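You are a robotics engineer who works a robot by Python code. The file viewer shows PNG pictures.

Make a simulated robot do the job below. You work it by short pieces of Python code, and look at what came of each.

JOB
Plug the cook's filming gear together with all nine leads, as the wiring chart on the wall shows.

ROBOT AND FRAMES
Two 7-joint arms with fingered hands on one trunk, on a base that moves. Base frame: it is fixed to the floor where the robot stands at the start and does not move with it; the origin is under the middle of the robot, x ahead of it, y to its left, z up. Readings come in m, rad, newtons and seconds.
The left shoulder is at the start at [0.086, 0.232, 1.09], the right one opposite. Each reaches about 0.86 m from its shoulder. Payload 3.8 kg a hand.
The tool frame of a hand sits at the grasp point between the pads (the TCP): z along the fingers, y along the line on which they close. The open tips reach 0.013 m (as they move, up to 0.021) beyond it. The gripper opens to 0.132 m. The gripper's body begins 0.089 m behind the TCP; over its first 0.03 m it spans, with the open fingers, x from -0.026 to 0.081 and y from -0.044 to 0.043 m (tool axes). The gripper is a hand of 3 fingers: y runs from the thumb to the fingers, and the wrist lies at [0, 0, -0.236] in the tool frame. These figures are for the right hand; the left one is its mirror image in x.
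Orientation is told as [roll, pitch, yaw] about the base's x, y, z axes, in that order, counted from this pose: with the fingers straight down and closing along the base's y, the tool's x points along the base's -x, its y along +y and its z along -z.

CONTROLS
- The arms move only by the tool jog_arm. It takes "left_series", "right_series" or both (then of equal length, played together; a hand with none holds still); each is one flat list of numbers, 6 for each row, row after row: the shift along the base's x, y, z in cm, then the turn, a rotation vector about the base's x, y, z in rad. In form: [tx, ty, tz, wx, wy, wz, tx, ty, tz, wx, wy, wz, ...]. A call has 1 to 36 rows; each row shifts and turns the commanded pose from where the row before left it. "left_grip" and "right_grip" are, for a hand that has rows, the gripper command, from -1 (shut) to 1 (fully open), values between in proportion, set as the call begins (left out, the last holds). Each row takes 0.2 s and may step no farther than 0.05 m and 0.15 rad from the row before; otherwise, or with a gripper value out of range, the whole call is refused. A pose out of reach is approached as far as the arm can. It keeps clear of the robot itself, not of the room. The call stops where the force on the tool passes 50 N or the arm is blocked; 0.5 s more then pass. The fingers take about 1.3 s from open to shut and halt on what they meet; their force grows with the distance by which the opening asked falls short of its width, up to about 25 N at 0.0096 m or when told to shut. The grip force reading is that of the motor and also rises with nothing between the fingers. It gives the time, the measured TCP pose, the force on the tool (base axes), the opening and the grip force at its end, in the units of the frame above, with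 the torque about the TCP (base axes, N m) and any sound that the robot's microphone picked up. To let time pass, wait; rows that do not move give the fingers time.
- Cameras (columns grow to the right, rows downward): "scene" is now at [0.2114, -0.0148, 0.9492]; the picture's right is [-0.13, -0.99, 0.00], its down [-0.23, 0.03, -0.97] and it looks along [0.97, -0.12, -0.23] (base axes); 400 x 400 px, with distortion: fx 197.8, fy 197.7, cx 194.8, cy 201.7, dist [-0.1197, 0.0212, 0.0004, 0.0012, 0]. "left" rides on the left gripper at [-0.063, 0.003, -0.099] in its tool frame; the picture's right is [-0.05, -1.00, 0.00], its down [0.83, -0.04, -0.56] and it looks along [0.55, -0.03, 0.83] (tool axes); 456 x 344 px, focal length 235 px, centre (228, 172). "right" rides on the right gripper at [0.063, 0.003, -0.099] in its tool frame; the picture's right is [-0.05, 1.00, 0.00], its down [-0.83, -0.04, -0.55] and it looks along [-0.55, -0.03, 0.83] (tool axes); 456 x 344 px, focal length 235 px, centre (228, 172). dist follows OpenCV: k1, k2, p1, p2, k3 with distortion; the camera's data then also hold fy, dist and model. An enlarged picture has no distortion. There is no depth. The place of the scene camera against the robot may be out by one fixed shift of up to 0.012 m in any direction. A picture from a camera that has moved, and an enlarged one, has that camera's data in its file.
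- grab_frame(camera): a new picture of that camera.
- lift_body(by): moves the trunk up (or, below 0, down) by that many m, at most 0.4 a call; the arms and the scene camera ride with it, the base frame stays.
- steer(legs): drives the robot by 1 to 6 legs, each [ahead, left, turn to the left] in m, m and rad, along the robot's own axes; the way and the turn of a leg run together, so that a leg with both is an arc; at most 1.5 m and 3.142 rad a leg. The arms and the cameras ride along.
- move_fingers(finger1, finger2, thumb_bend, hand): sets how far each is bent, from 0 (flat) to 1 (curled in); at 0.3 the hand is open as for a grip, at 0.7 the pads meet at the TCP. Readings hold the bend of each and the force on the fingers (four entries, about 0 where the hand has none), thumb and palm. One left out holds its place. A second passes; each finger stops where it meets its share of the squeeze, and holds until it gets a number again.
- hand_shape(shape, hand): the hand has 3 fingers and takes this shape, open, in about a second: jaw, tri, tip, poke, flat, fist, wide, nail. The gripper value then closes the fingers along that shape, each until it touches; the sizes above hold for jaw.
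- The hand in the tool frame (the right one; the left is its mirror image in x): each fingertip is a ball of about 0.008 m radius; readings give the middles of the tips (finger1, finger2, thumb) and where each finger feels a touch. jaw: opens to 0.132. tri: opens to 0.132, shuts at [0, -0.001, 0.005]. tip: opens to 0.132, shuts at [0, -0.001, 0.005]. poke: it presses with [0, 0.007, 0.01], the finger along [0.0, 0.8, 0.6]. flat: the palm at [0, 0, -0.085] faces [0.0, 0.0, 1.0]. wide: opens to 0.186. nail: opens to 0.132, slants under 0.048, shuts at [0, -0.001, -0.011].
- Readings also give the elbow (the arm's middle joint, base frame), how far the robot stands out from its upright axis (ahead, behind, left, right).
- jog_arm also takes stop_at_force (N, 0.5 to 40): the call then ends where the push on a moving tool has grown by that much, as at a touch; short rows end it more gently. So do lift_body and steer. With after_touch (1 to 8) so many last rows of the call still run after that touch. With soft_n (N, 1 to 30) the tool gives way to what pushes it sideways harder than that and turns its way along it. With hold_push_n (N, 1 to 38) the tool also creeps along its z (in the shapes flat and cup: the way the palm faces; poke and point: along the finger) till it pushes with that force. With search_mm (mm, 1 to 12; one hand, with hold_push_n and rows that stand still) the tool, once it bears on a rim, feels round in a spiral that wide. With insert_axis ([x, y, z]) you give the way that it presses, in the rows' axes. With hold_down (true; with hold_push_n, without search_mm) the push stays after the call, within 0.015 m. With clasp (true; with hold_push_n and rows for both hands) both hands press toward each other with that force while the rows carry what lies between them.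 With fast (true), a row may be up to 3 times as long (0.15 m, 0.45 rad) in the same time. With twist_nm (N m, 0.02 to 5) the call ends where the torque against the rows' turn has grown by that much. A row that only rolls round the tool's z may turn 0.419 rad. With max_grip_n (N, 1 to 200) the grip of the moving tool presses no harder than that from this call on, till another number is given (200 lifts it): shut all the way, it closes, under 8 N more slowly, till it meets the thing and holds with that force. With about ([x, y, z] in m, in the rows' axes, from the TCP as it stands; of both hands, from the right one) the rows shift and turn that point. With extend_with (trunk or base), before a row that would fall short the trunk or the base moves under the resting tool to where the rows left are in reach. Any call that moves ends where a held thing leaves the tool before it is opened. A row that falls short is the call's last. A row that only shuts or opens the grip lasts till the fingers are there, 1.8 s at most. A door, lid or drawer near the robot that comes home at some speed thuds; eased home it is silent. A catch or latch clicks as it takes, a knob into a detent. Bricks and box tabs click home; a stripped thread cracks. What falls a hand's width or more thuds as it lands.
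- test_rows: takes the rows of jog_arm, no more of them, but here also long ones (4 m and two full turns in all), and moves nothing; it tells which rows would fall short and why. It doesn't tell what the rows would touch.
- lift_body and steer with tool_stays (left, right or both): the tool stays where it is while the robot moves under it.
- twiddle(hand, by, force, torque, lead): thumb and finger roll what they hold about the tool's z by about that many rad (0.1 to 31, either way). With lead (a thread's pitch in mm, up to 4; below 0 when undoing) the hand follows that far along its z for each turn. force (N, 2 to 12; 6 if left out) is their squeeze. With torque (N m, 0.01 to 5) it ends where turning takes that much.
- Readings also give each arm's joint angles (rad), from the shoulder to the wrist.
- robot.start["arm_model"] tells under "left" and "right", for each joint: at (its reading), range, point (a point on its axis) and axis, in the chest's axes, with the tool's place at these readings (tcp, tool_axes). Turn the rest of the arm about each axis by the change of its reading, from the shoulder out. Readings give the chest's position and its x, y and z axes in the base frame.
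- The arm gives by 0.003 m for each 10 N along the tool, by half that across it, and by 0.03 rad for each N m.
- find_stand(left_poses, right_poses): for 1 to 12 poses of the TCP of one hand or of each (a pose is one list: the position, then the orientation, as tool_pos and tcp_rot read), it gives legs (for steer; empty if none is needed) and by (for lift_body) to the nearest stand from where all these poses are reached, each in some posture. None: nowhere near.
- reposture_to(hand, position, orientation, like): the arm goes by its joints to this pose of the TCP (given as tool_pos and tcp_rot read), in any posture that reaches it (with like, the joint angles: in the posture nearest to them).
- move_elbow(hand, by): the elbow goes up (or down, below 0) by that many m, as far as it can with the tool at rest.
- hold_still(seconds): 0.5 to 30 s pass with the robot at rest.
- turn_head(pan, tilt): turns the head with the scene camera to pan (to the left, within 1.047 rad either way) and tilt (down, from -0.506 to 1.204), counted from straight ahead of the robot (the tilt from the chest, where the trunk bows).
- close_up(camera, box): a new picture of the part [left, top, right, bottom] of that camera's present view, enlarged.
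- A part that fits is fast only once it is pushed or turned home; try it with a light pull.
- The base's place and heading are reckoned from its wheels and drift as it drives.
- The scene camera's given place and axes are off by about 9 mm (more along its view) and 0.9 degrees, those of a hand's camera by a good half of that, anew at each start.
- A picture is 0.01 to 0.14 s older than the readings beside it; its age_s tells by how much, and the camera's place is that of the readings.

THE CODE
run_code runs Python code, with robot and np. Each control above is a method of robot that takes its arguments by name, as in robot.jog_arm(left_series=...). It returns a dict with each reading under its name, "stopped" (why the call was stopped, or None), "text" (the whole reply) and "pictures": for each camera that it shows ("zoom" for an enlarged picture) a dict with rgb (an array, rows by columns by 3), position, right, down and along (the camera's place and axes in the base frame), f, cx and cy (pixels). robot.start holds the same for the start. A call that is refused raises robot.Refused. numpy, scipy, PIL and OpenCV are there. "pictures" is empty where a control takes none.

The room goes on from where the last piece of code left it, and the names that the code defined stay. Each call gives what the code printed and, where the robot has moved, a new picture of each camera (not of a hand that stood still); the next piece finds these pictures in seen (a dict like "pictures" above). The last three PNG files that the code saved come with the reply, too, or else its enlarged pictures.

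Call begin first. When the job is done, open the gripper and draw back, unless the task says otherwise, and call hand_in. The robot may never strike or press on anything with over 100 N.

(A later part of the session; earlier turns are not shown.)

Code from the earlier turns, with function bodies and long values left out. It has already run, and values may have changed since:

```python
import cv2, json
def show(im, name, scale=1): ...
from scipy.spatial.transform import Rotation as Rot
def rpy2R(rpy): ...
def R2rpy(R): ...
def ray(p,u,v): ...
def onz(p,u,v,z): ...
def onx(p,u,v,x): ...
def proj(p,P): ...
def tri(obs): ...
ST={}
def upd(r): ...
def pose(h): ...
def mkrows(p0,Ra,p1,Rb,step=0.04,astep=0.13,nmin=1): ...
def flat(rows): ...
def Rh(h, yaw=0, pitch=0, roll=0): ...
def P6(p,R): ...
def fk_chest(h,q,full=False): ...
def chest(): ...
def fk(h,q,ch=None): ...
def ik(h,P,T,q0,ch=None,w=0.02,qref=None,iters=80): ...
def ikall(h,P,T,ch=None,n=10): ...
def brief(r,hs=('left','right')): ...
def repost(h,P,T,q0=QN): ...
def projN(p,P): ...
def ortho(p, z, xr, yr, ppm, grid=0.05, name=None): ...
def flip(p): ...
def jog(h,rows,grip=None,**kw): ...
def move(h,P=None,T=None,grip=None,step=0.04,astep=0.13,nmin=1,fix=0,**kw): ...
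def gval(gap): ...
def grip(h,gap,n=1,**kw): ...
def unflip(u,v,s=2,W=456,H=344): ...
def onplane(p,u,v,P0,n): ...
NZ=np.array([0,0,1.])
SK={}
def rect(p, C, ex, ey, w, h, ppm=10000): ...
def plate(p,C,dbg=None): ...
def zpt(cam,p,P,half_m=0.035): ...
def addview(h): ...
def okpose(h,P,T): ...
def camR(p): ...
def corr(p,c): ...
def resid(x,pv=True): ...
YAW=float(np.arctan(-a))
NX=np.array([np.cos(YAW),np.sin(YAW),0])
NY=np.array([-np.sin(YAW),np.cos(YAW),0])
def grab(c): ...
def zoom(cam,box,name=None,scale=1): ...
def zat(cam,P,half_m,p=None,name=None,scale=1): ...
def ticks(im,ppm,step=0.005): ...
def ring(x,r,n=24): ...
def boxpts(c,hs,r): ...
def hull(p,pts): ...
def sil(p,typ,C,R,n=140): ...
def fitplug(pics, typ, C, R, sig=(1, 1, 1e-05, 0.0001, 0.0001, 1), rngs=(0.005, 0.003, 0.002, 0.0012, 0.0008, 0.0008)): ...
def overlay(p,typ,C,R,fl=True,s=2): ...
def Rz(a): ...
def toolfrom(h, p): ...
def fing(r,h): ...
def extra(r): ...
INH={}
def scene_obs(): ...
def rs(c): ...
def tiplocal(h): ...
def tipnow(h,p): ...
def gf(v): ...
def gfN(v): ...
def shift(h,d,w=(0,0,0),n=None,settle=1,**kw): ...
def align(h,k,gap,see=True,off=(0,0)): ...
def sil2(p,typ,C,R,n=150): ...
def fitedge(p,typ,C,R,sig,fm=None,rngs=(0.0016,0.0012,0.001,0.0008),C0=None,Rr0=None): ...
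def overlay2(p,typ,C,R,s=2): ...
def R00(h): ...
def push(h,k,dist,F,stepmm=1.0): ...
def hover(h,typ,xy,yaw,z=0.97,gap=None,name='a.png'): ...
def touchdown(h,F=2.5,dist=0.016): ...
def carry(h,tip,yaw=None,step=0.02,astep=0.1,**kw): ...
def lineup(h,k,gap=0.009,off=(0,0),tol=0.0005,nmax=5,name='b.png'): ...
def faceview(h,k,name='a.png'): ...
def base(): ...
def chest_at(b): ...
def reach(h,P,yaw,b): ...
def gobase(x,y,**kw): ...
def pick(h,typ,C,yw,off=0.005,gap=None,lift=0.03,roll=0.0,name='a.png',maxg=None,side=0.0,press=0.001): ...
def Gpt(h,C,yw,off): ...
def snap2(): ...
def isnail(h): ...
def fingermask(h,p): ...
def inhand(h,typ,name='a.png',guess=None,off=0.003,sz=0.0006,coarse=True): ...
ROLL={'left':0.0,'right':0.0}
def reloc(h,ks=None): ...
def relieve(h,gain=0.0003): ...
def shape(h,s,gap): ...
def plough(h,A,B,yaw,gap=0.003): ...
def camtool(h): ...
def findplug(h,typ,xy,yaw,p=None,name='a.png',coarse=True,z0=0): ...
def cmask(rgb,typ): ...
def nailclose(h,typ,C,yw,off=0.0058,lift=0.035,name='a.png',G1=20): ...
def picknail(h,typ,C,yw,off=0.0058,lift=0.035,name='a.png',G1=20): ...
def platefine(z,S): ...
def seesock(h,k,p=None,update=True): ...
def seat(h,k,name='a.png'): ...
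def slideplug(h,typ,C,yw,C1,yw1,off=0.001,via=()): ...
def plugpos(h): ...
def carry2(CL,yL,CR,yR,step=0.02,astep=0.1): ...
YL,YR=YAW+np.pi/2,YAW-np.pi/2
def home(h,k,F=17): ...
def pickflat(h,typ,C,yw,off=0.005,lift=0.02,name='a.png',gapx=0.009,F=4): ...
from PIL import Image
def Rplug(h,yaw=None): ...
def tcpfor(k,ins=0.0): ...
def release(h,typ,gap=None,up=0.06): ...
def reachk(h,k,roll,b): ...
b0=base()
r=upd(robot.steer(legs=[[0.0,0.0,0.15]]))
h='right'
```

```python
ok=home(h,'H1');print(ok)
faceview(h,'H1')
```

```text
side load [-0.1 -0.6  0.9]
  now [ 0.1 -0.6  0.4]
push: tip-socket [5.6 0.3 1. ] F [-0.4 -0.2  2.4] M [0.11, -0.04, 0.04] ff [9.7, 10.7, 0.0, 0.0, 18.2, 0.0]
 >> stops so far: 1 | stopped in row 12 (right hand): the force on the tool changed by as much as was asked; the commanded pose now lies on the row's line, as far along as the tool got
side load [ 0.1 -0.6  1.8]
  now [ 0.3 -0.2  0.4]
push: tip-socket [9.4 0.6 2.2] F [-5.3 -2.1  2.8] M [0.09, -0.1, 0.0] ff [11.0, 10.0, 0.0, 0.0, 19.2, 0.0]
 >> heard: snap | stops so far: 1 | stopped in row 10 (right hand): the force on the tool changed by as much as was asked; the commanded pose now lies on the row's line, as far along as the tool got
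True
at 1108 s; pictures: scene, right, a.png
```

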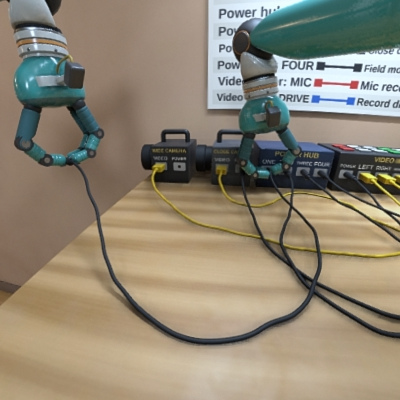

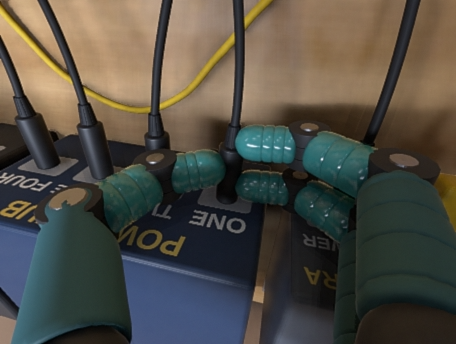

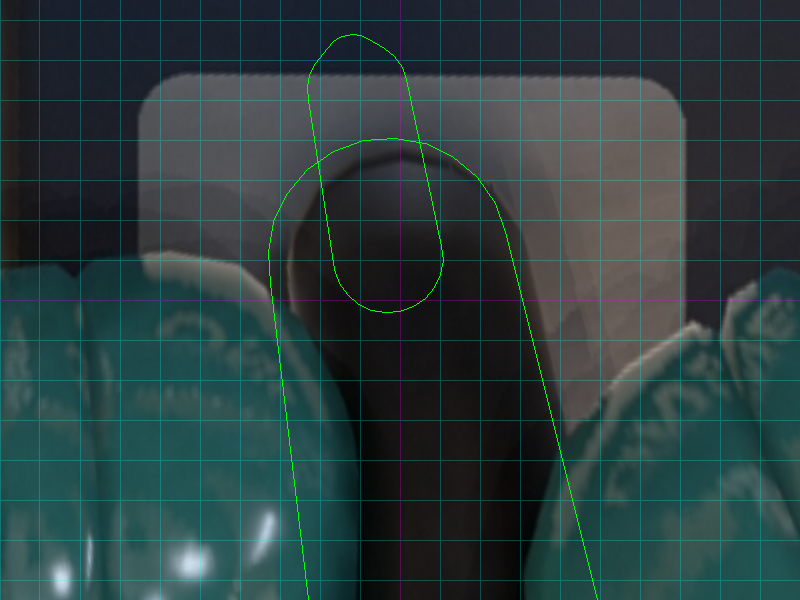

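```python
release(h,'black',gap=0.018)
ROLL[h]=0
faceview(h,'H1',name='c.png')
r=move('right',[0.76,-0.12,1.06],Rh('right',YAW))
r=upd(robot.steer(legs=[[0.0,0.0,-0.23]]));print(r['robot x, y, heading'],r['stopped'])
print(plugpos('left'))
h='left'
carry(h,[0.82,0.245,0.98],yaw=YAW+0.2)
carry(h,SK['WP']-NX*0.078+NZ*0.022-NY*0.006)
p=reloc(h)
inhand(h,'black',guess=INH[h][1:],coarse=False,off=0.008)
p=grab('scene'); Image.fromarray(p['rgb']).resize((1000,1000),Image.BICUBIC).save('s.png')
```

```text
gap 0.0186 gf 0.0 ff [0.1, 5.9, 0.0, 0.0, 0.0, 0.1] tips [[0.0126, 0.0167, -0.0109], [-0.0125, 0.0152, -0.0111], [-0.0007, -0.0177, -0.0124]] F [-0.2, -5.1, 2.6]
 >> stops so far: 1
 gap 0.02 gf 0.0 ff [0.0, 0.1, 0.0, 0.1, 0.1, 0.0] tips [[0.0126, 0.0167, -0.0109], [-0.0126, 0.0196, -0.0106], [-0.0007, -0.0177, -0.0124]] F [-1.0, -1.0, -0.8]
 >> stops so far: 1
[0.2967, 0.0653, -0.014] None
[0.8173 0.2605 0.9906]
carry [0.787 0.237 0.971] F [0.4, -0.3, 0.2] gap 0.0055 q [ 1.43  0.93 -1.04  1.63  1.54 -1.69 -0.33]
 >> stops so far: 1
carry [0.812 0.221 0.952] F [-0.2, 0.1, -0.5] gap 0.0055 q [ 1.44  0.83 -1.08  1.49  1.5  -1.67 -0.59]
 >> stops so far: 1
reloc [('WP', [-0.1, 1.4])]
in hand black [ 0.0084  0.0008 -0.009 ] roll,pitch,yaw [ 0.     -0.019   0.0503] {'n': 71, 'rms': 0.14, 'sd': array([0.0006, 0.0001, 0.0006, 0.001 , 0.0204, 0.0055])}
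at 1119 s; pictures: scene, right, left, c.png, a.png, s.png
```

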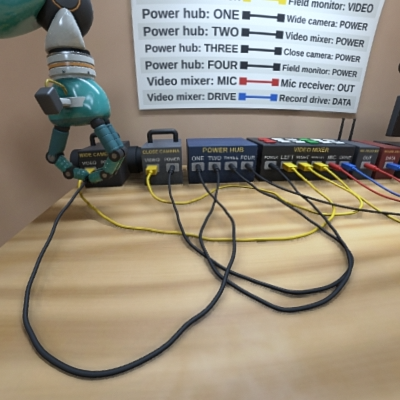

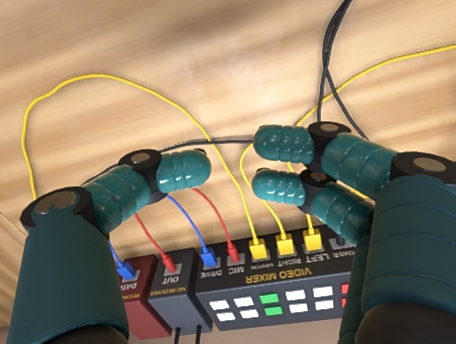

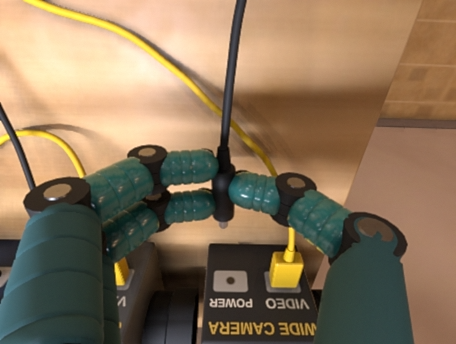

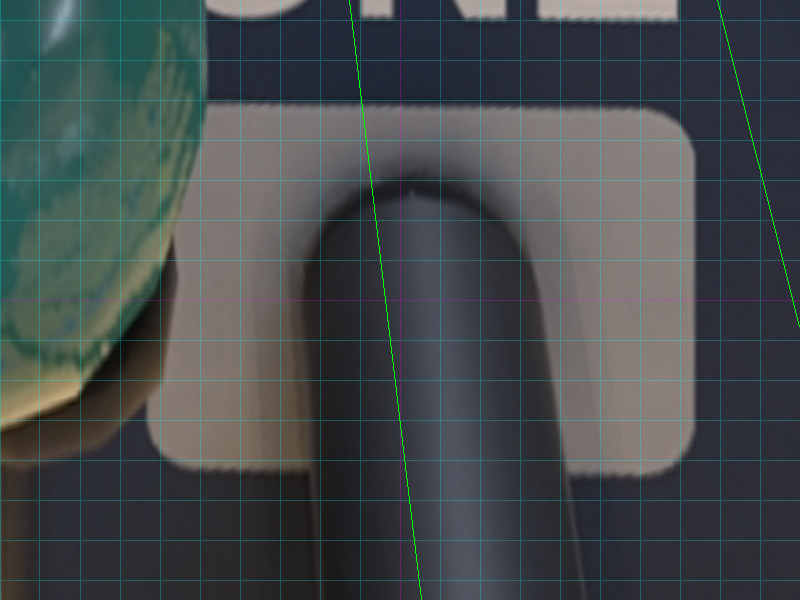

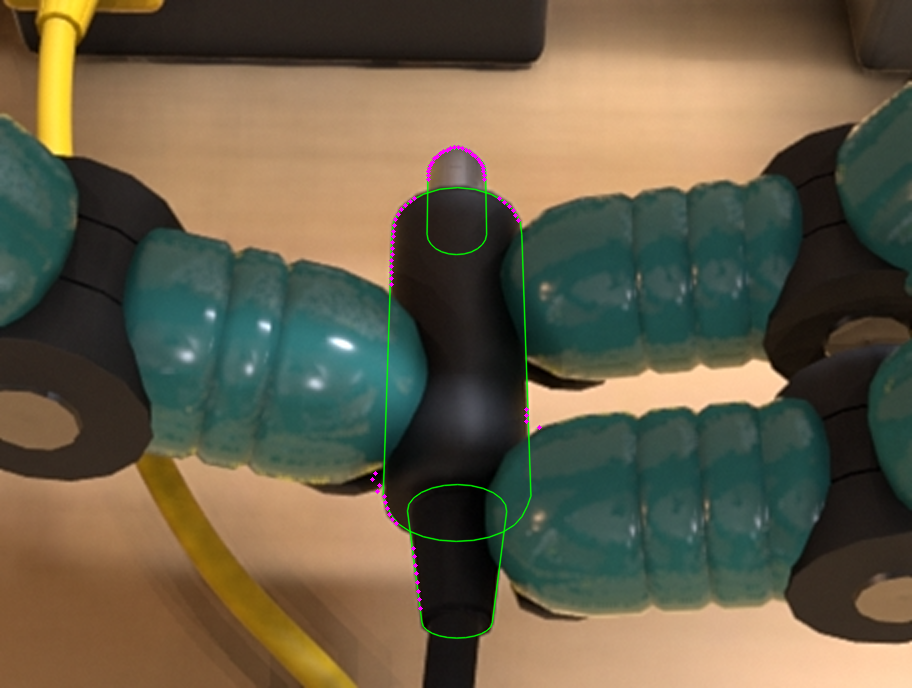

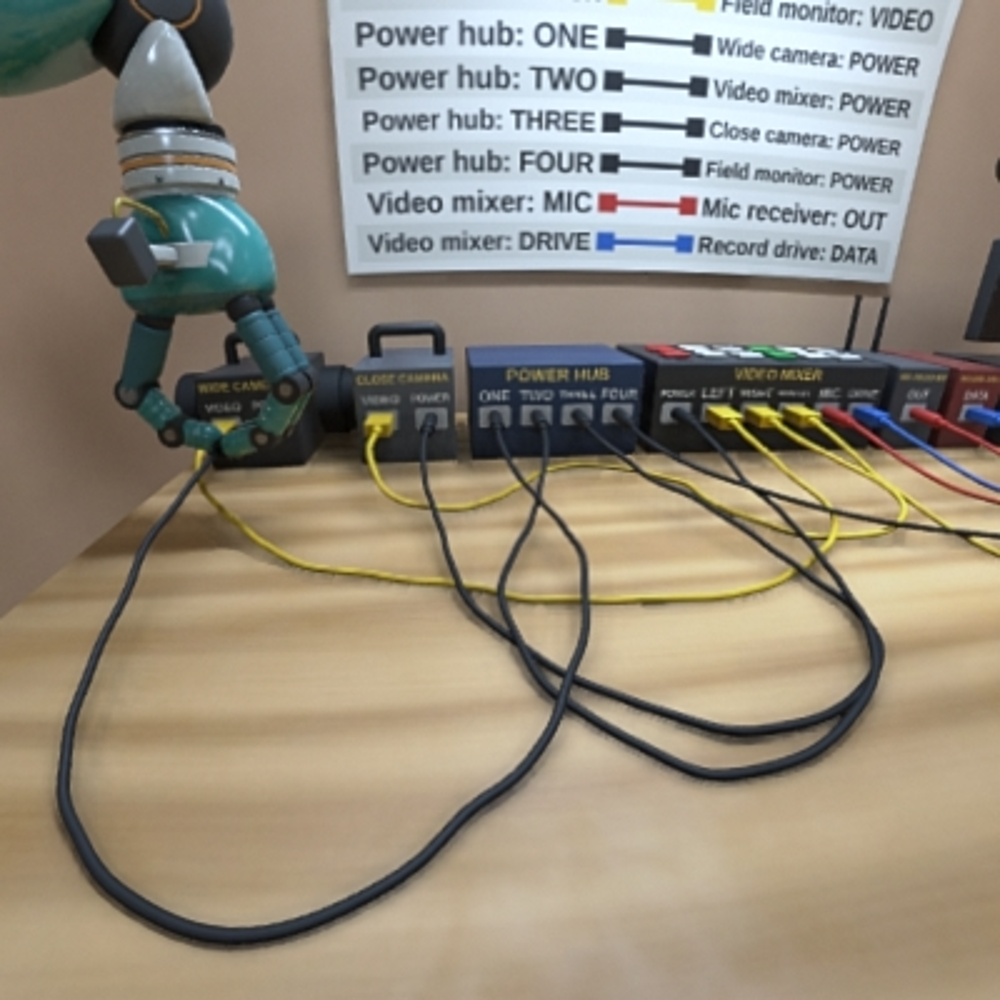

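```python
print(reachk('left','WP',0.31,base()))
ROLL[h]=0.31
carry(h,SK['WP']-NX*0.05+NZ*0.012)
carry(h,SK['WP']-NX*0.032+NZ*0.001)
lineup(h,'WP',gap=0.019)
push(h,'WP',0.026,3.5)
faceview(h,'WP')
zat('scene',SK['WP']-NX*0.03,0.07,name='s.png',scale=2)
```

```text
(0.0, 0.12, array([ 1.49,  0.4 , -0.86,  0.78,  0.91, -1.88, -1.  ]))
carry [0.84  0.233 0.942] F [1.1, -0.3, -0.1] gap 0.0055 q [ 1.56  0.65 -1.24  1.23  1.36 -1.82 -0.66]
 >> stops so far: 1
carry [0.859 0.235 0.931] F [0.1, -0.1, 0.7] gap 0.0055 q [ 1.56  0.6  -1.25  1.11  1.34 -1.78 -0.73]
 >> stops so far: 1
socket WP shift [1.7 0.8] w 27.73 h 18.58 w0 27.62 dz 0.3
  err [-15.5   1.6  -0.3] ang [ 0.002  -0.0017 -0.0043]
socket WP shift [-2.3 -0.1] w 27.35 h 18.35 w0 27.61 dz -0.7
  err [0.9 0.2 0.6] ang [ 0.0005 -0.0014 -0.0032]
push: tip-socket [ 2.7 -0.2  1.1] F [ 0.4 -0.4  0.5] M [0.01, -0.02, -0.02] ff [9.5, 7.3, 0.0, 0.1, 15.4, 0.0]
 >> stops so far: 1 | stopped in row 22 (left hand): the force on the tool changed by as much as was asked; the commanded pose now lies on the row's line, as far along as the tool got
at 1127 s; pictures: scene, left, b.png, a.png, s.png
```

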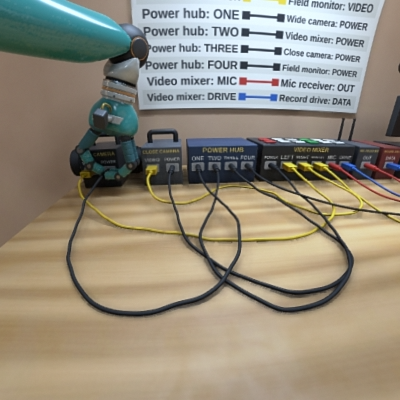

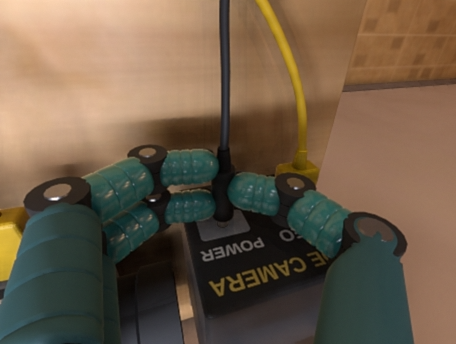

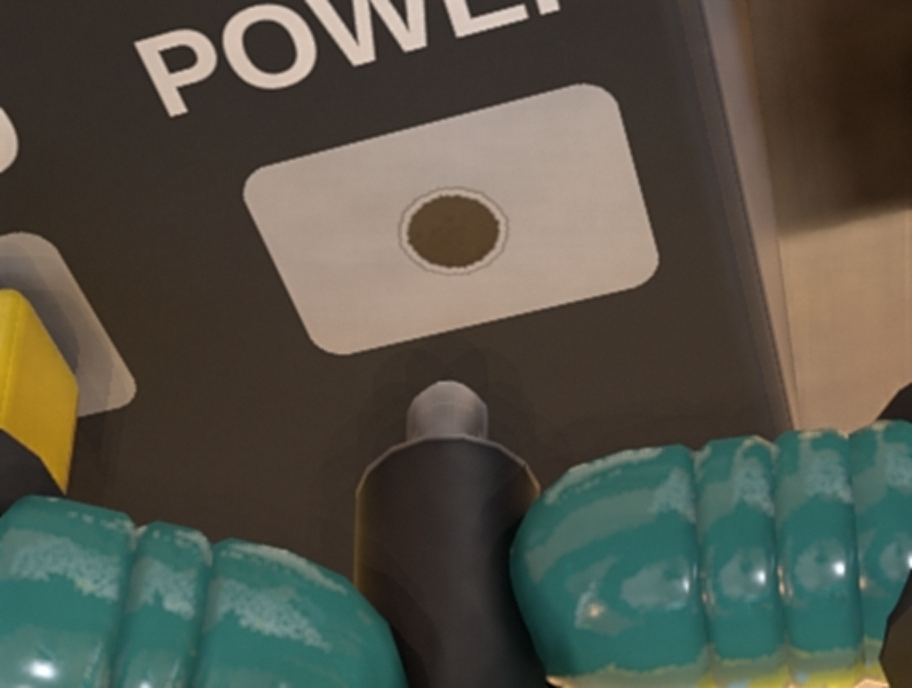

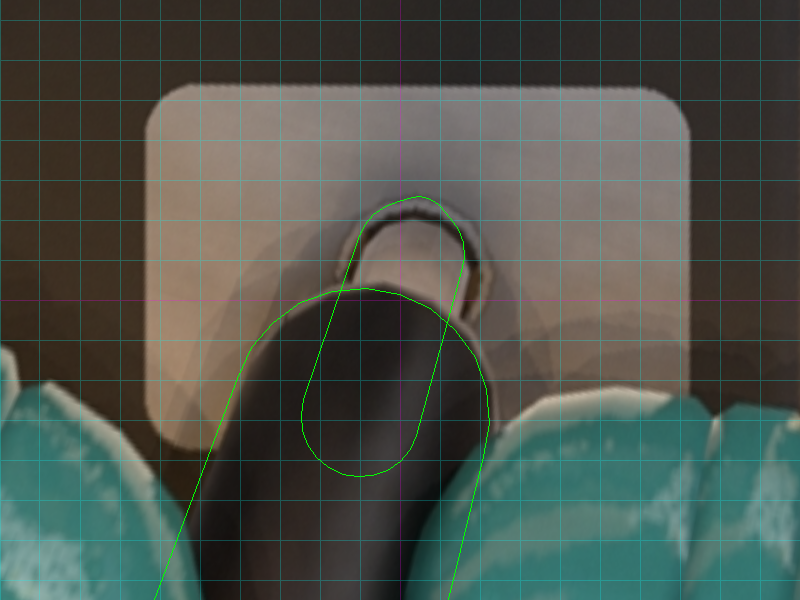

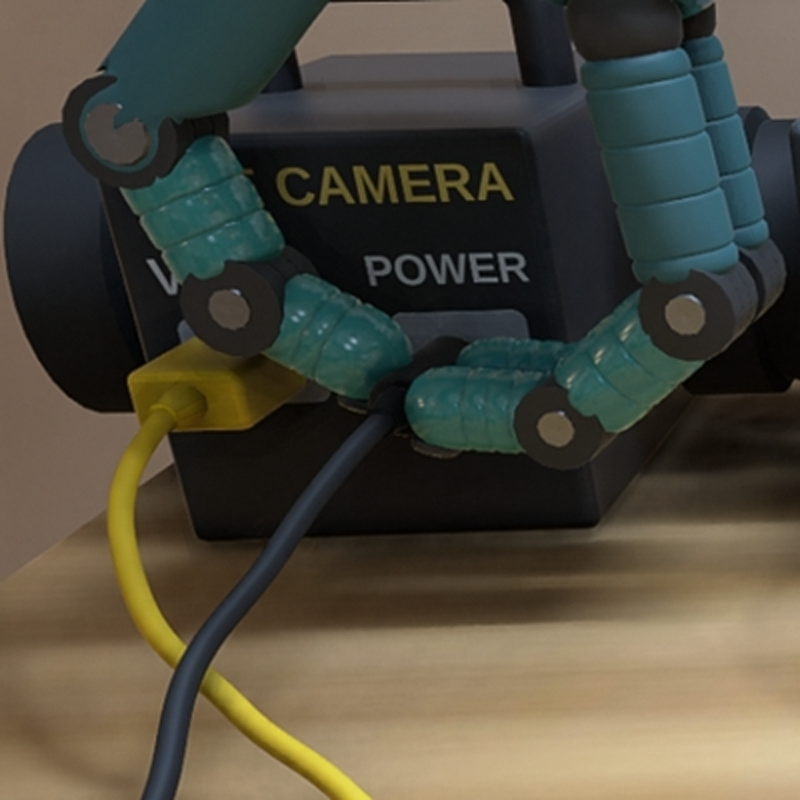

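```python
ok=home(h,'WP');print(ok)
if ok: r=push(h,'WP',0.006,10)
faceview(h,'WP')
```

```text
side load [-0.1 -1.  -0.2]
  now [-0.5 -1.6  0. ]
push: tip-socket [9.8 0.1 0.3] F [-4.7 -2.5  1.2] M [0.01, -0.07, -0.03] ff [11.4, 7.9, 0.0, 0.0, 16.0, 0.0]
 >> heard: snap | stops so far: 1 | stopped in row 14 (left hand): the force on the tool changed by as much as was asked; the commanded pose now lies on the row's line, as far along as the tool got
True
push: tip-socket [ 9.2 -0.3  0.6] F [-5.6 -1.2  1.7] M [0.02, -0.11, 0.0] ff [12.4, 8.3, 0.0, 0.1, 17.3, 0.0]
 >> stops so far: 1 | stopped in row 6 (left hand): the force on the tool changed by as much as was asked; the commanded pose now lies on the row's line, as far along as the tool got
at 1134 s; pictures: scene, left, a.png
```

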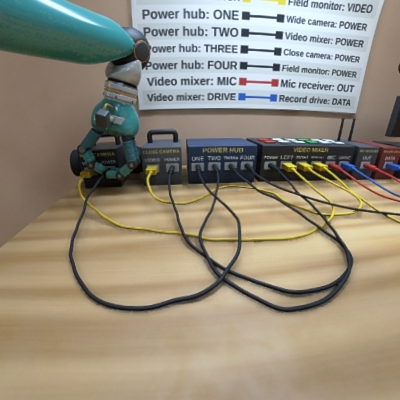

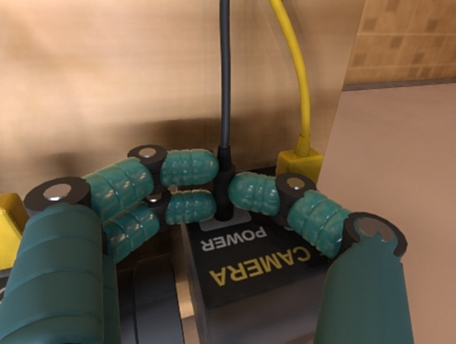

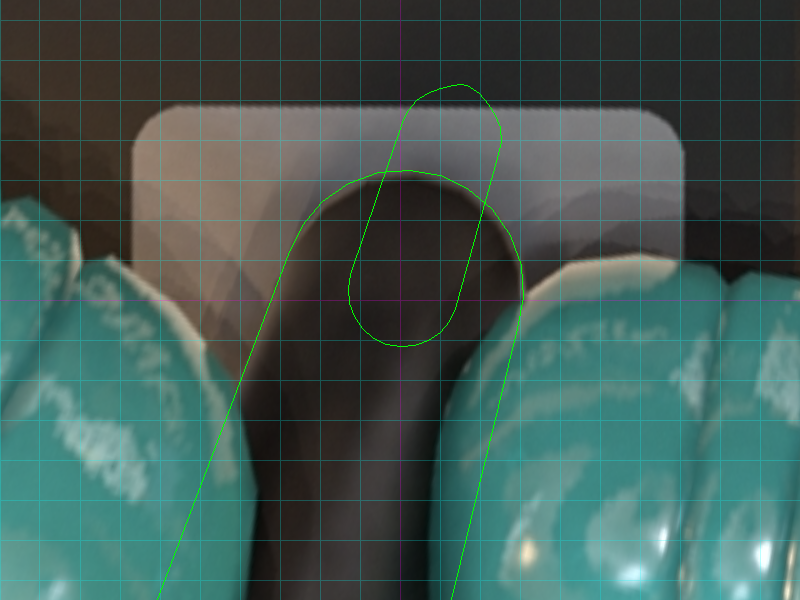

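```python
release(h,'black',gap=0.019)
ROLL[h]=0
r=move('left',[0.84,0.25,1.04],Rh('left',YAW))
for hh in('left','right'):
    upd(robot.hand_shape(shape='jaw',hand=hh))
print(ST['left_finger_gap'],ST['right_finger_gap'],pose('left')[0],pose('right')[0])
p=grab('left');Image.fromarray(p['rgb']).resize((912,688),Image.BICUBIC).save('b.png')
```

```text
gap 0.0191 gf 0.1 ff [0.0, 0.0, 0.0, 0.1, 0.0, 0.0] tips [[-0.0118, 0.0179, -0.0108], [0.0122, 0.0187, -0.0114], [0.0, -0.0188, -0.0122]] F [0.1, 0.2, 0.6]
 >> stops so far: 1
 gap 0.0191 gf 0.1 ff [0.0, 0.1, 0.1, 0.0, 0.0, 0.1] tips [[-0.0118, 0.0179, -0.0108], [0.0122, 0.0187, -0.0114], [0.0, -0.0188, -0.0122]] F [-0.3, -0.8, -0.3]
 >> stops so far: 1
0.1319 0.1313 [0.8414 0.2503 1.0406] [ 0.7057 -0.2211  1.0587]
at 1142 s; pictures: scene, right, left, b.png
```

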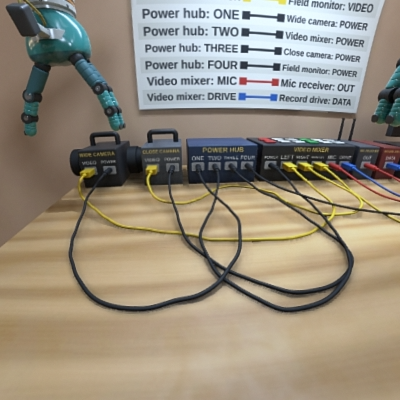

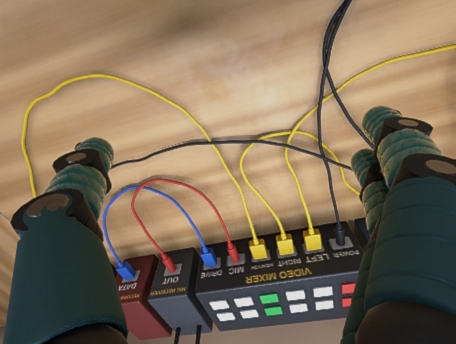

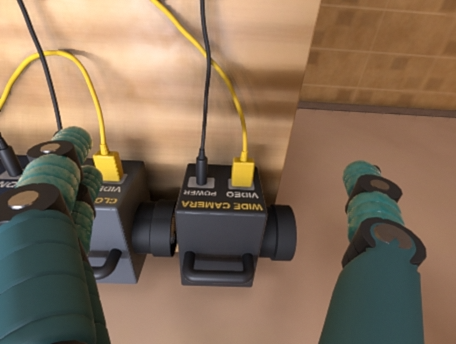

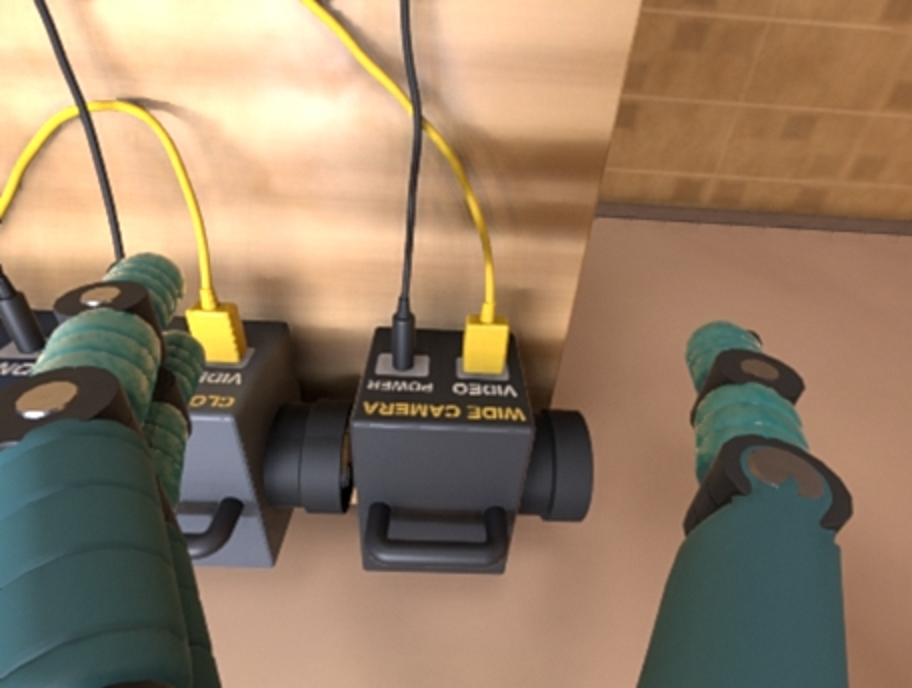

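```python
TILE={}
def inspect_k(h,ks):
    C=np.mean([SK[k] for k in ks],0)
    r=move(h,C-NX*0.055+NZ*0.085,Rh(h,YAW),stop_at_force=8)
    p=grab(h)
    for k in ks:
        z=zat(h,SK[k]-NX*0.004,0.026,p)
        im=ticks(rect(z,SK[k],-NY,-NZ,0.044,0.036,9000),9000,0.002).copy()
        o=z['position']-SK[k];cv2.putText(im,'%s slope %.2f'%(k,o[2]/-(o@NX)),(4,16),0,0.55,(0,255,0),1)
        TILE[k]=im
def sheet(ks,name,nc=3):
    ims=[TILE[k] for k in ks]
    while len(ims)%nc:ims.append(np.zeros_like(ims[0]))
    Image.fromarray(np.vstack([np.hstack(ims[i:i+nc]) for i in range(0,len(ims),nc)])).save(name)
inspect_k('left',['WV','WP'])
inspect_k('left',['CV','CP'])
r=move('left',[0.76,0.27,1.06],Rh('left',YAW))
gobase(0.29,-0.10)
inspect_k('left',['H1','H2'])
inspect_k('left',['H3','H4'])
r=move('left',[0.76,0.12,1.06],Rh('left',YAW))
inspect_k('right',['MP','ML'])
inspect_k('right',['MR','MM'])
sheet(['WV','WP','CV','CP','H1','H2'],'a.png');sheet(['H3','H4','MP','ML','MR','MM'],'b.png')
```

```text
base [0.2929, -0.0934, 0.062] None
 >> stops so far: 1
at 1181 s; pictures: scene, right, left, a.png, b.png
```

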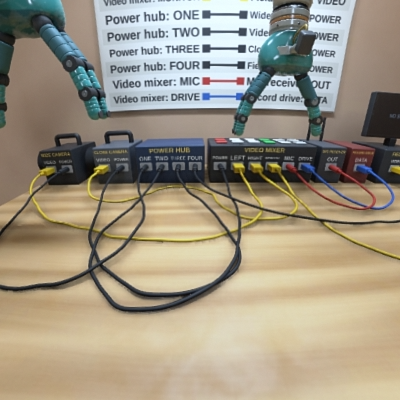

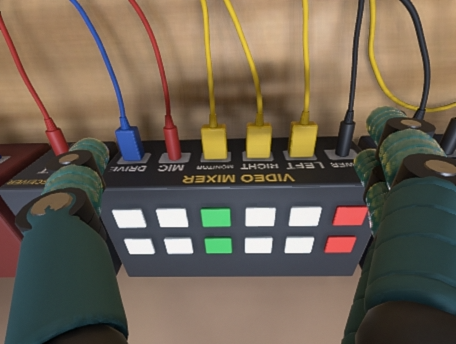

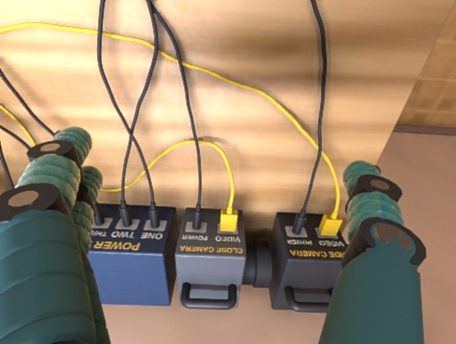

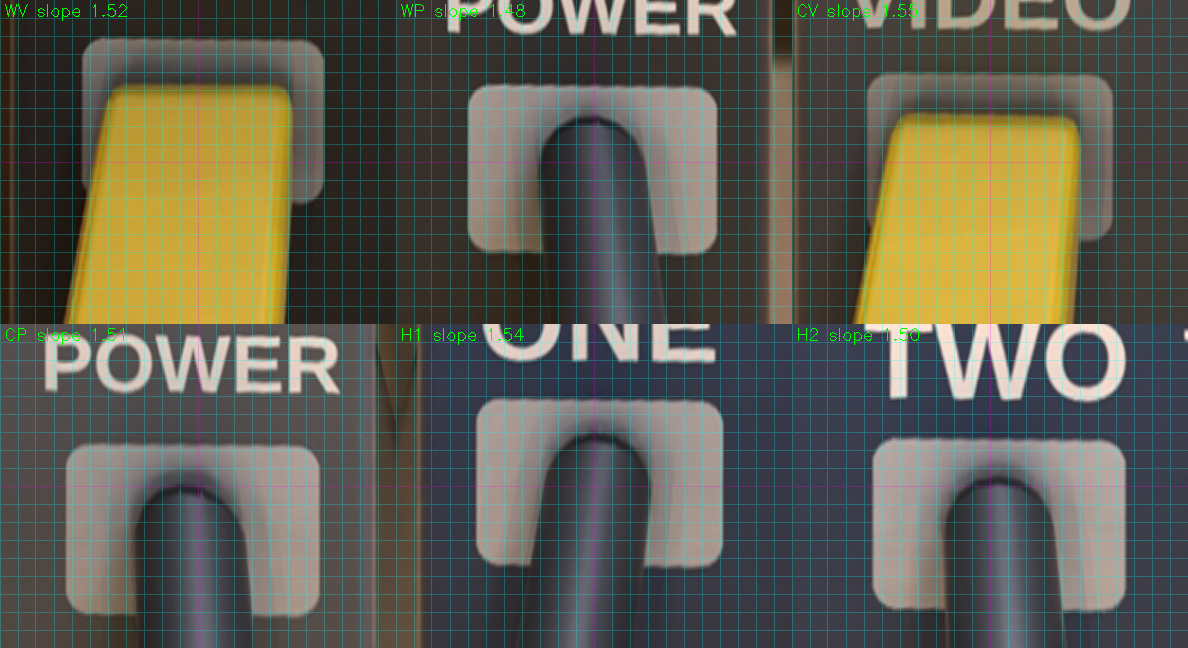

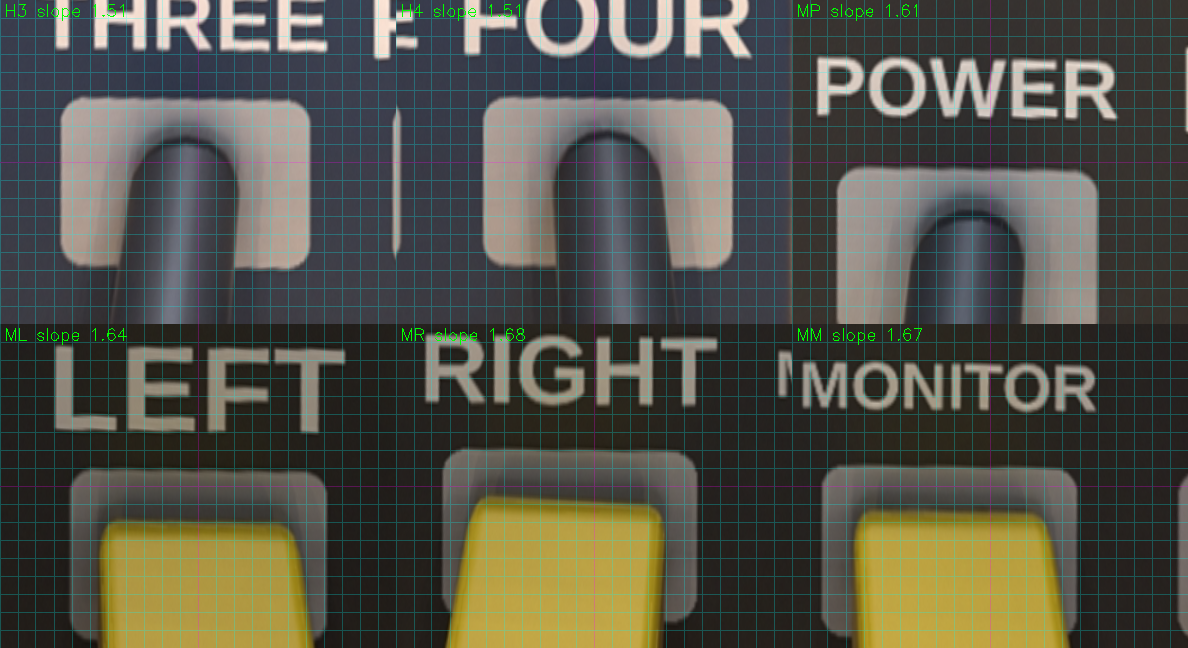

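```python
inspect_k('right',['MC','MD'])
r=move('right',[0.80,-0.33,1.06],Rh('right',YAW))
gobase(0.30,-0.24)
inspect_k('right',['RO'])
inspect_k('right',['DD'])
inspect_k('right',['FV','FP'])
sheet(['MC','MD','RO','DD','FV','FP'],'a.png')
```

```text
base [0.3028, -0.2437, 0.068] None
 >> stops so far: 1
at 1203 s; pictures: scene, right, left, a.png
```

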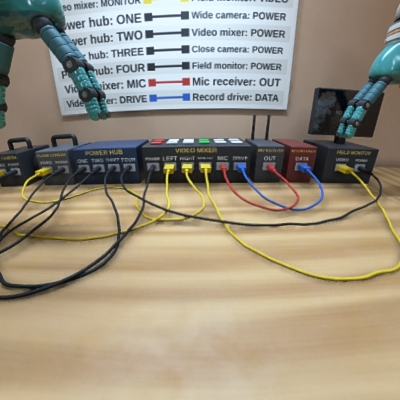

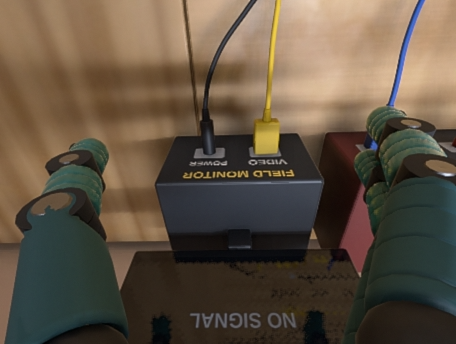

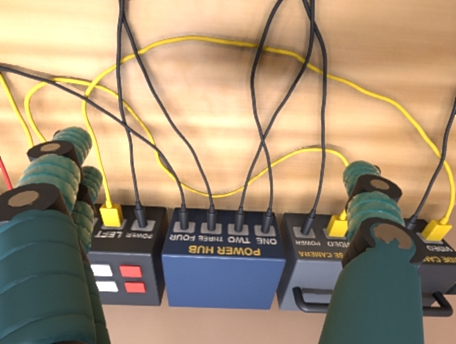

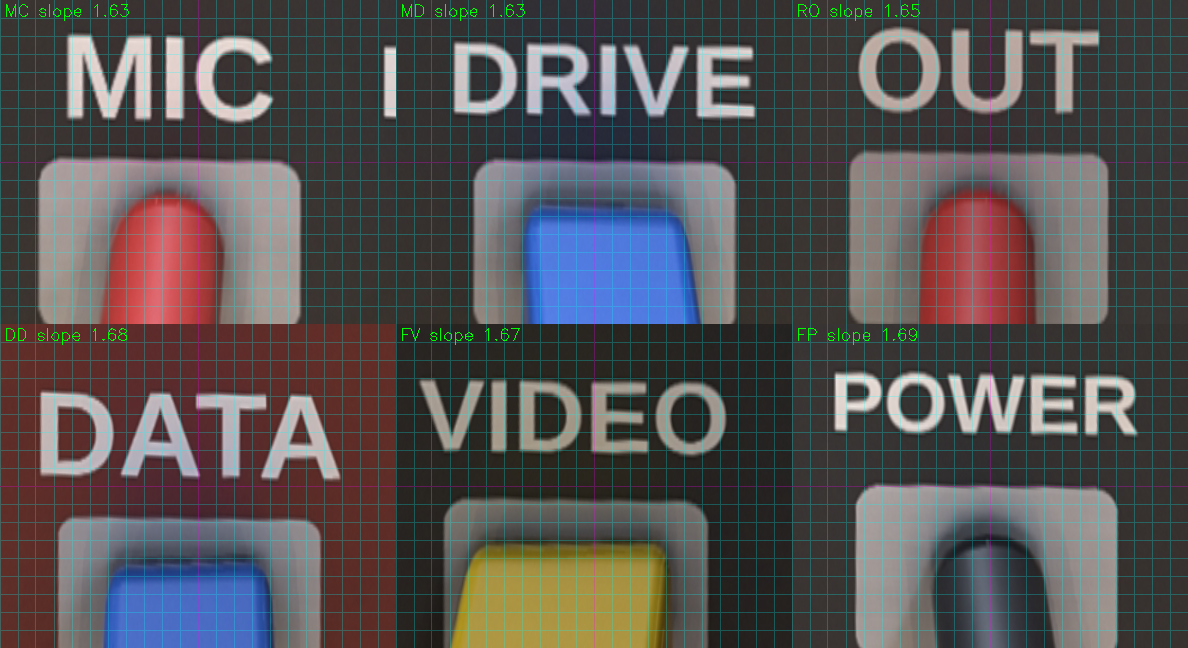

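```python
h='right'
r=move(h,SK['FP']-NX*0.085+NZ*0.075,Rh(h,YAW))
shape(h,'nail',0.019)
SK['FP']=SK['FP']-NX*0.0054+NY*0.0004
INH[h]=('black',np.array([-0.0074,-0.0019,-0.0088]),R00(h)@Rot.from_rotvec([0,0.0072,-0.0879]).as_matrix())
ROLL[h]=0.2
T=Rplug(h);Pt=SK['FP']+NX*0.0055-T@tiplocal(h);u=-T[:,2]
r=move(h,Pt-NX*0.02+NZ*0.05,T)
r=move(h,Pt-NX*0.003+u*0.02,T,stop_at_force=5)
faceview(h,'FP',name='b.png')
zat('right',SK['FP']-NX*0.02,0.035,name='a.png',scale=2)
```

```text
at 1210 s; pictures: scene, right, b.png, a.png
```

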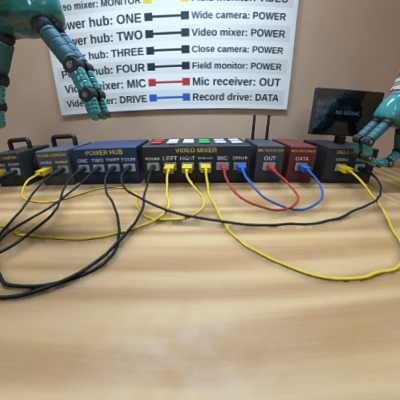

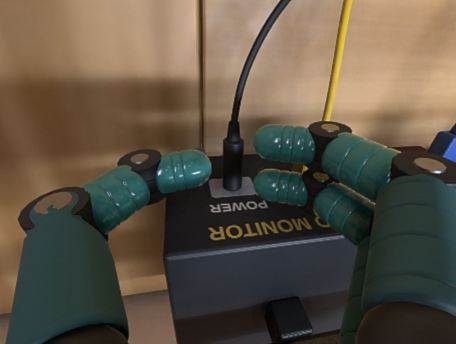

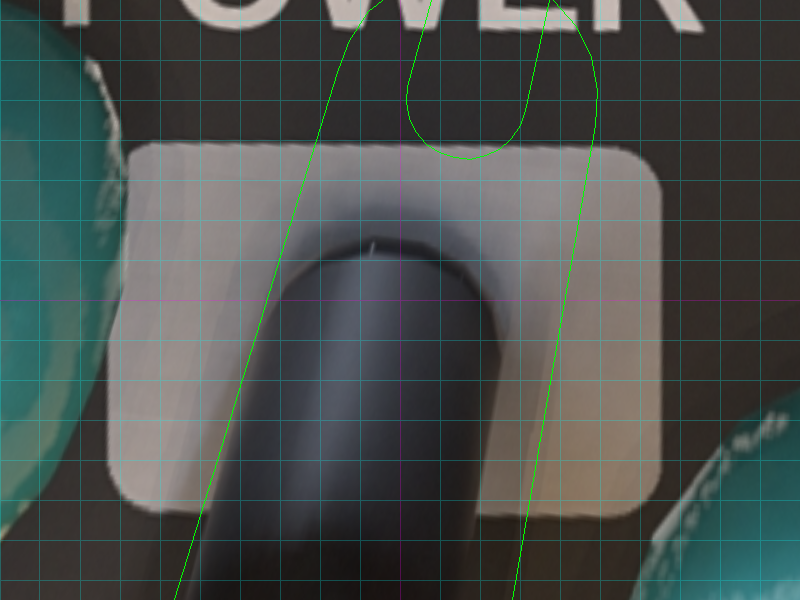

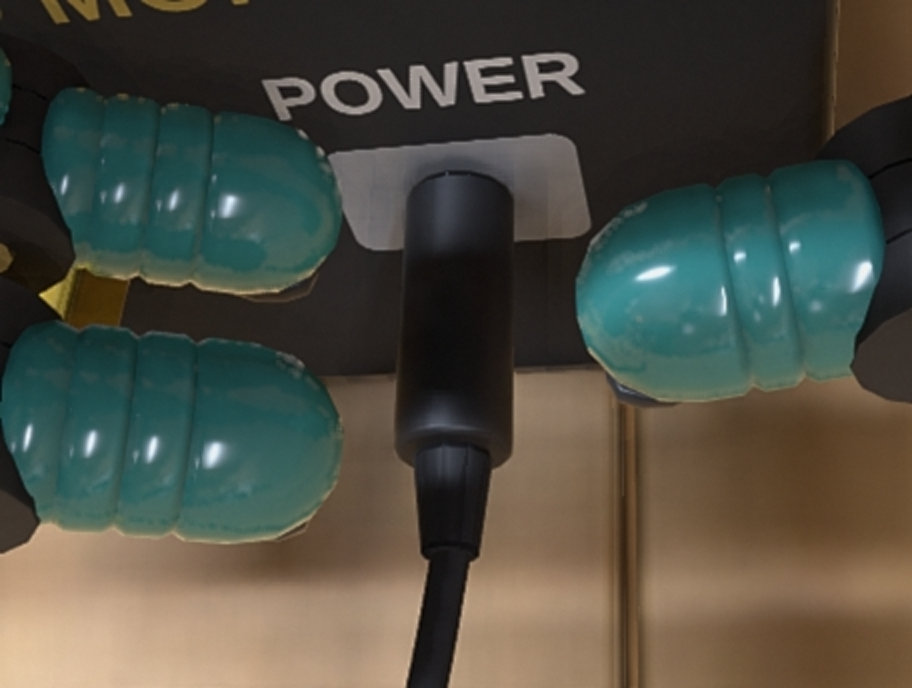

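```python
r=move(h,Pt+NX*0.0002,T,step=0.005,stop_at_force=5);fing(r,h)
r=jog(h,[[0]*6]*4,grip=-1,max_grip_n=12);r=jog(h,[[0]*6]*3,grip=-1,max_grip_n=20);fing(r,h)
relieve(h)
def mf():
    r=upd(robot.hold_still(seconds=0.5));F=np.array(r[h+'_mean force']);return F,r
for i in range(8):
    F,r=mf();print(gfN(F),r[h+'_moment'])
    if F@NX<-12:break
    shift(h,NX*0.001,settle=1)
faceview(h,'FP',name='b.png')
P,Tc=pose(h);ab=SK['FP']-P
a=0.02
seq=[NY*a,NY*a,-NY*a,-NY*a,-NY*a,-NY*a,NY*a,NY*a,NZ*a,NZ*a,-NZ*a,-NZ*a,-NZ*a,-NZ*a,NZ*a,NZ*a]
r=jog(h,[[0,0,0]+list(w) for w in seq]+[[0]*6]*2,about=list(map(float,ab)),stop_at_force=10);extra(r);fing(r,h)
F,r=mf();print(gfN(F),r[h+'_moment'])
faceview(h,'FP',name='a.png')
```

```text
gap 0.0193 gf 0.0 ff [0.0, 0.1, 0.1, 0.0, 0.0, 0.0] tips [[0.0117, 0.0181, -0.0104], [-0.0117, 0.0177, -0.0112], [0.0003, -0.0191, -0.0122]] F [0.5, -0.5, -0.1]
 gap 0.0044 gf 19.8 ff [7.2, 8.5, 0.1, 0.1, 14.5, 0.0] tips [[0.0119, 0.0091, -0.0111], [-0.012, 0.0113, -0.0107], [0.0001, -0.0118, -0.013]] F [-0.8, 1.2, 1.1]
side load [-0.2  1.4  1. ]
  now [-0.2  1.   1.2]
[-0.1  1.1  0.6] [-0.01, -0.02, 0.05]
[-3.8  1.5 -0.2] [0.01, 0.0, 0.02]
[-7.5  2.2  0.2] [-0.01, -0.03, 0.02]
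[-11.4   3.    0.8] [-0.02, -0.09, 0.06]
[-11.7   2.3   1.4] [0.0, -0.1, 0.0]
[-13.    2.2   0.7] [-0.01, -0.1, 0.01]
 >> stops so far: 1
 gap 0.0035 gf 20.1 ff [9.5, 8.4, 0.0, 0.0, 16.9, 0.0] tips [[0.0119, 0.0091, -0.0111], [-0.012, 0.0113, -0.0107], [-0.0003, -0.0108, -0.0113]] F [-5.5, -0.6, 0.5]
[-6.2  0.4  0.2] [-0.03, 0.01, -0.04]
at 1225 s; pictures: scene, right, b.png, a.png
```

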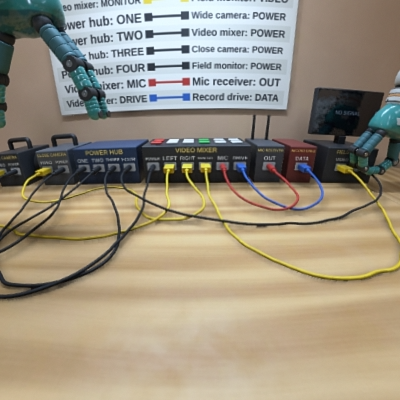

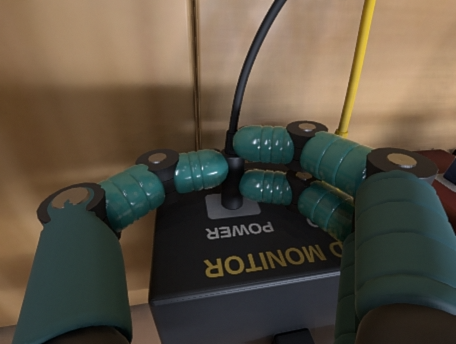

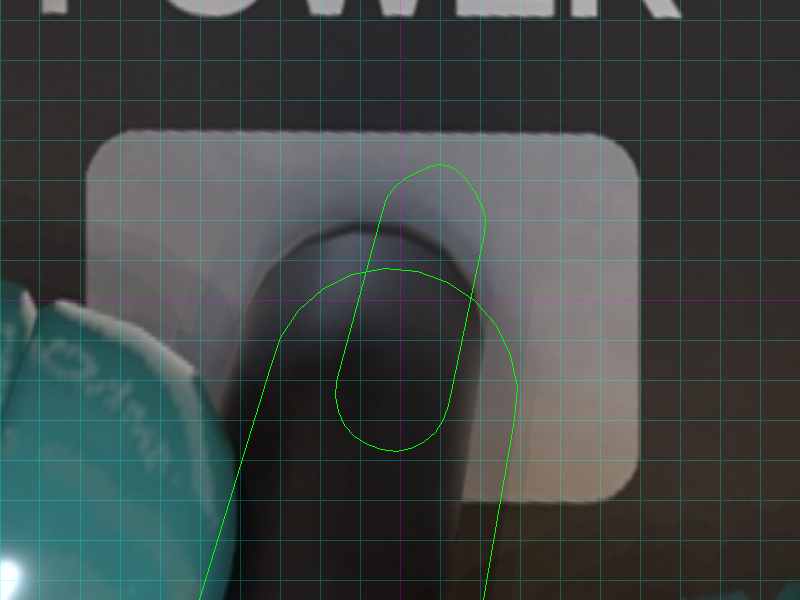

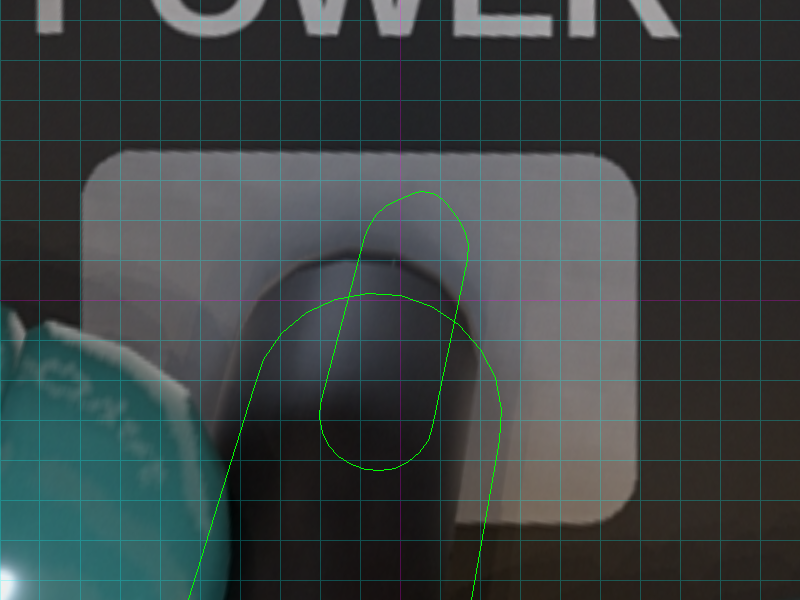

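```python
for i in range(8):
    shift(h,-NX*0.0007,settle=1)
    F,r=mf();print(gfN(F),r[h+'_moment']);extra(r)
    if F@NX>3.0:break
faceview(h,'FP',name='b.png')
for i in range(8):
    shift(h,NX*0.001,settle=1)
    F,r=mf();print(gfN(F),r[h+'_moment'])
    if F@NX<-6:break
release(h,'black',gap=0.019)
ROLL[h]=0
faceview(h,'FP',name='a.png')
```

```text
[-6.3  0.3  0.3] [-0.01, -0.03, -0.01]
 >> stops so far: 1
[-3.2  0.1  0.2] [-0.04, -0.01, -0.01]
 >> stops so far: 1
[-2.2 -2.8 -0. ] [0.02, 0.05, -0.08]
 >> stops so far: 1
[ 0.2 -2.4  0.2] [0.03, 0.02, -0.07]
 >> stops so far: 1
[ 3.2 -2.7  0.1] [0.01, 0.09, -0.04]
 >> stops so far: 1
[ 0.8 -2.9  0.2] [0.04, 0.04, -0.05]
[-1.7 -2.3 -0.1] [0.0, 0.05, -0.05]
[-5.8 -1.2 -0.1] [0.02, 0.02, -0.07]
[-9.  -1.5  0.8] [0.0, -0.05, -0.05]
 gap 0.0184 gf 0.0 ff [0.0, 0.0, 0.0, 0.1, 0.0, 0.0] tips [[0.0126, 0.0179, -0.0097], [-0.0124, 0.017, -0.0096], [-0.0002, -0.0186, -0.0117]] F [0.2, -0.5, 0.0]
 >> stops so far: 1
 gap 0.0184 gf 0.1 ff [0.0, 0.1, 0.0, 0.0, 0.1, 0.0] tips [[0.0126, 0.0179, -0.0097], [-0.0124, 0.017, -0.0096], [-0.0003, -0.0175, -0.0117]] F [-0.5, 0.0, -1.1]
 >> stops so far: 1
at 1241 s; pictures: scene, right, b.png, a.png
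```

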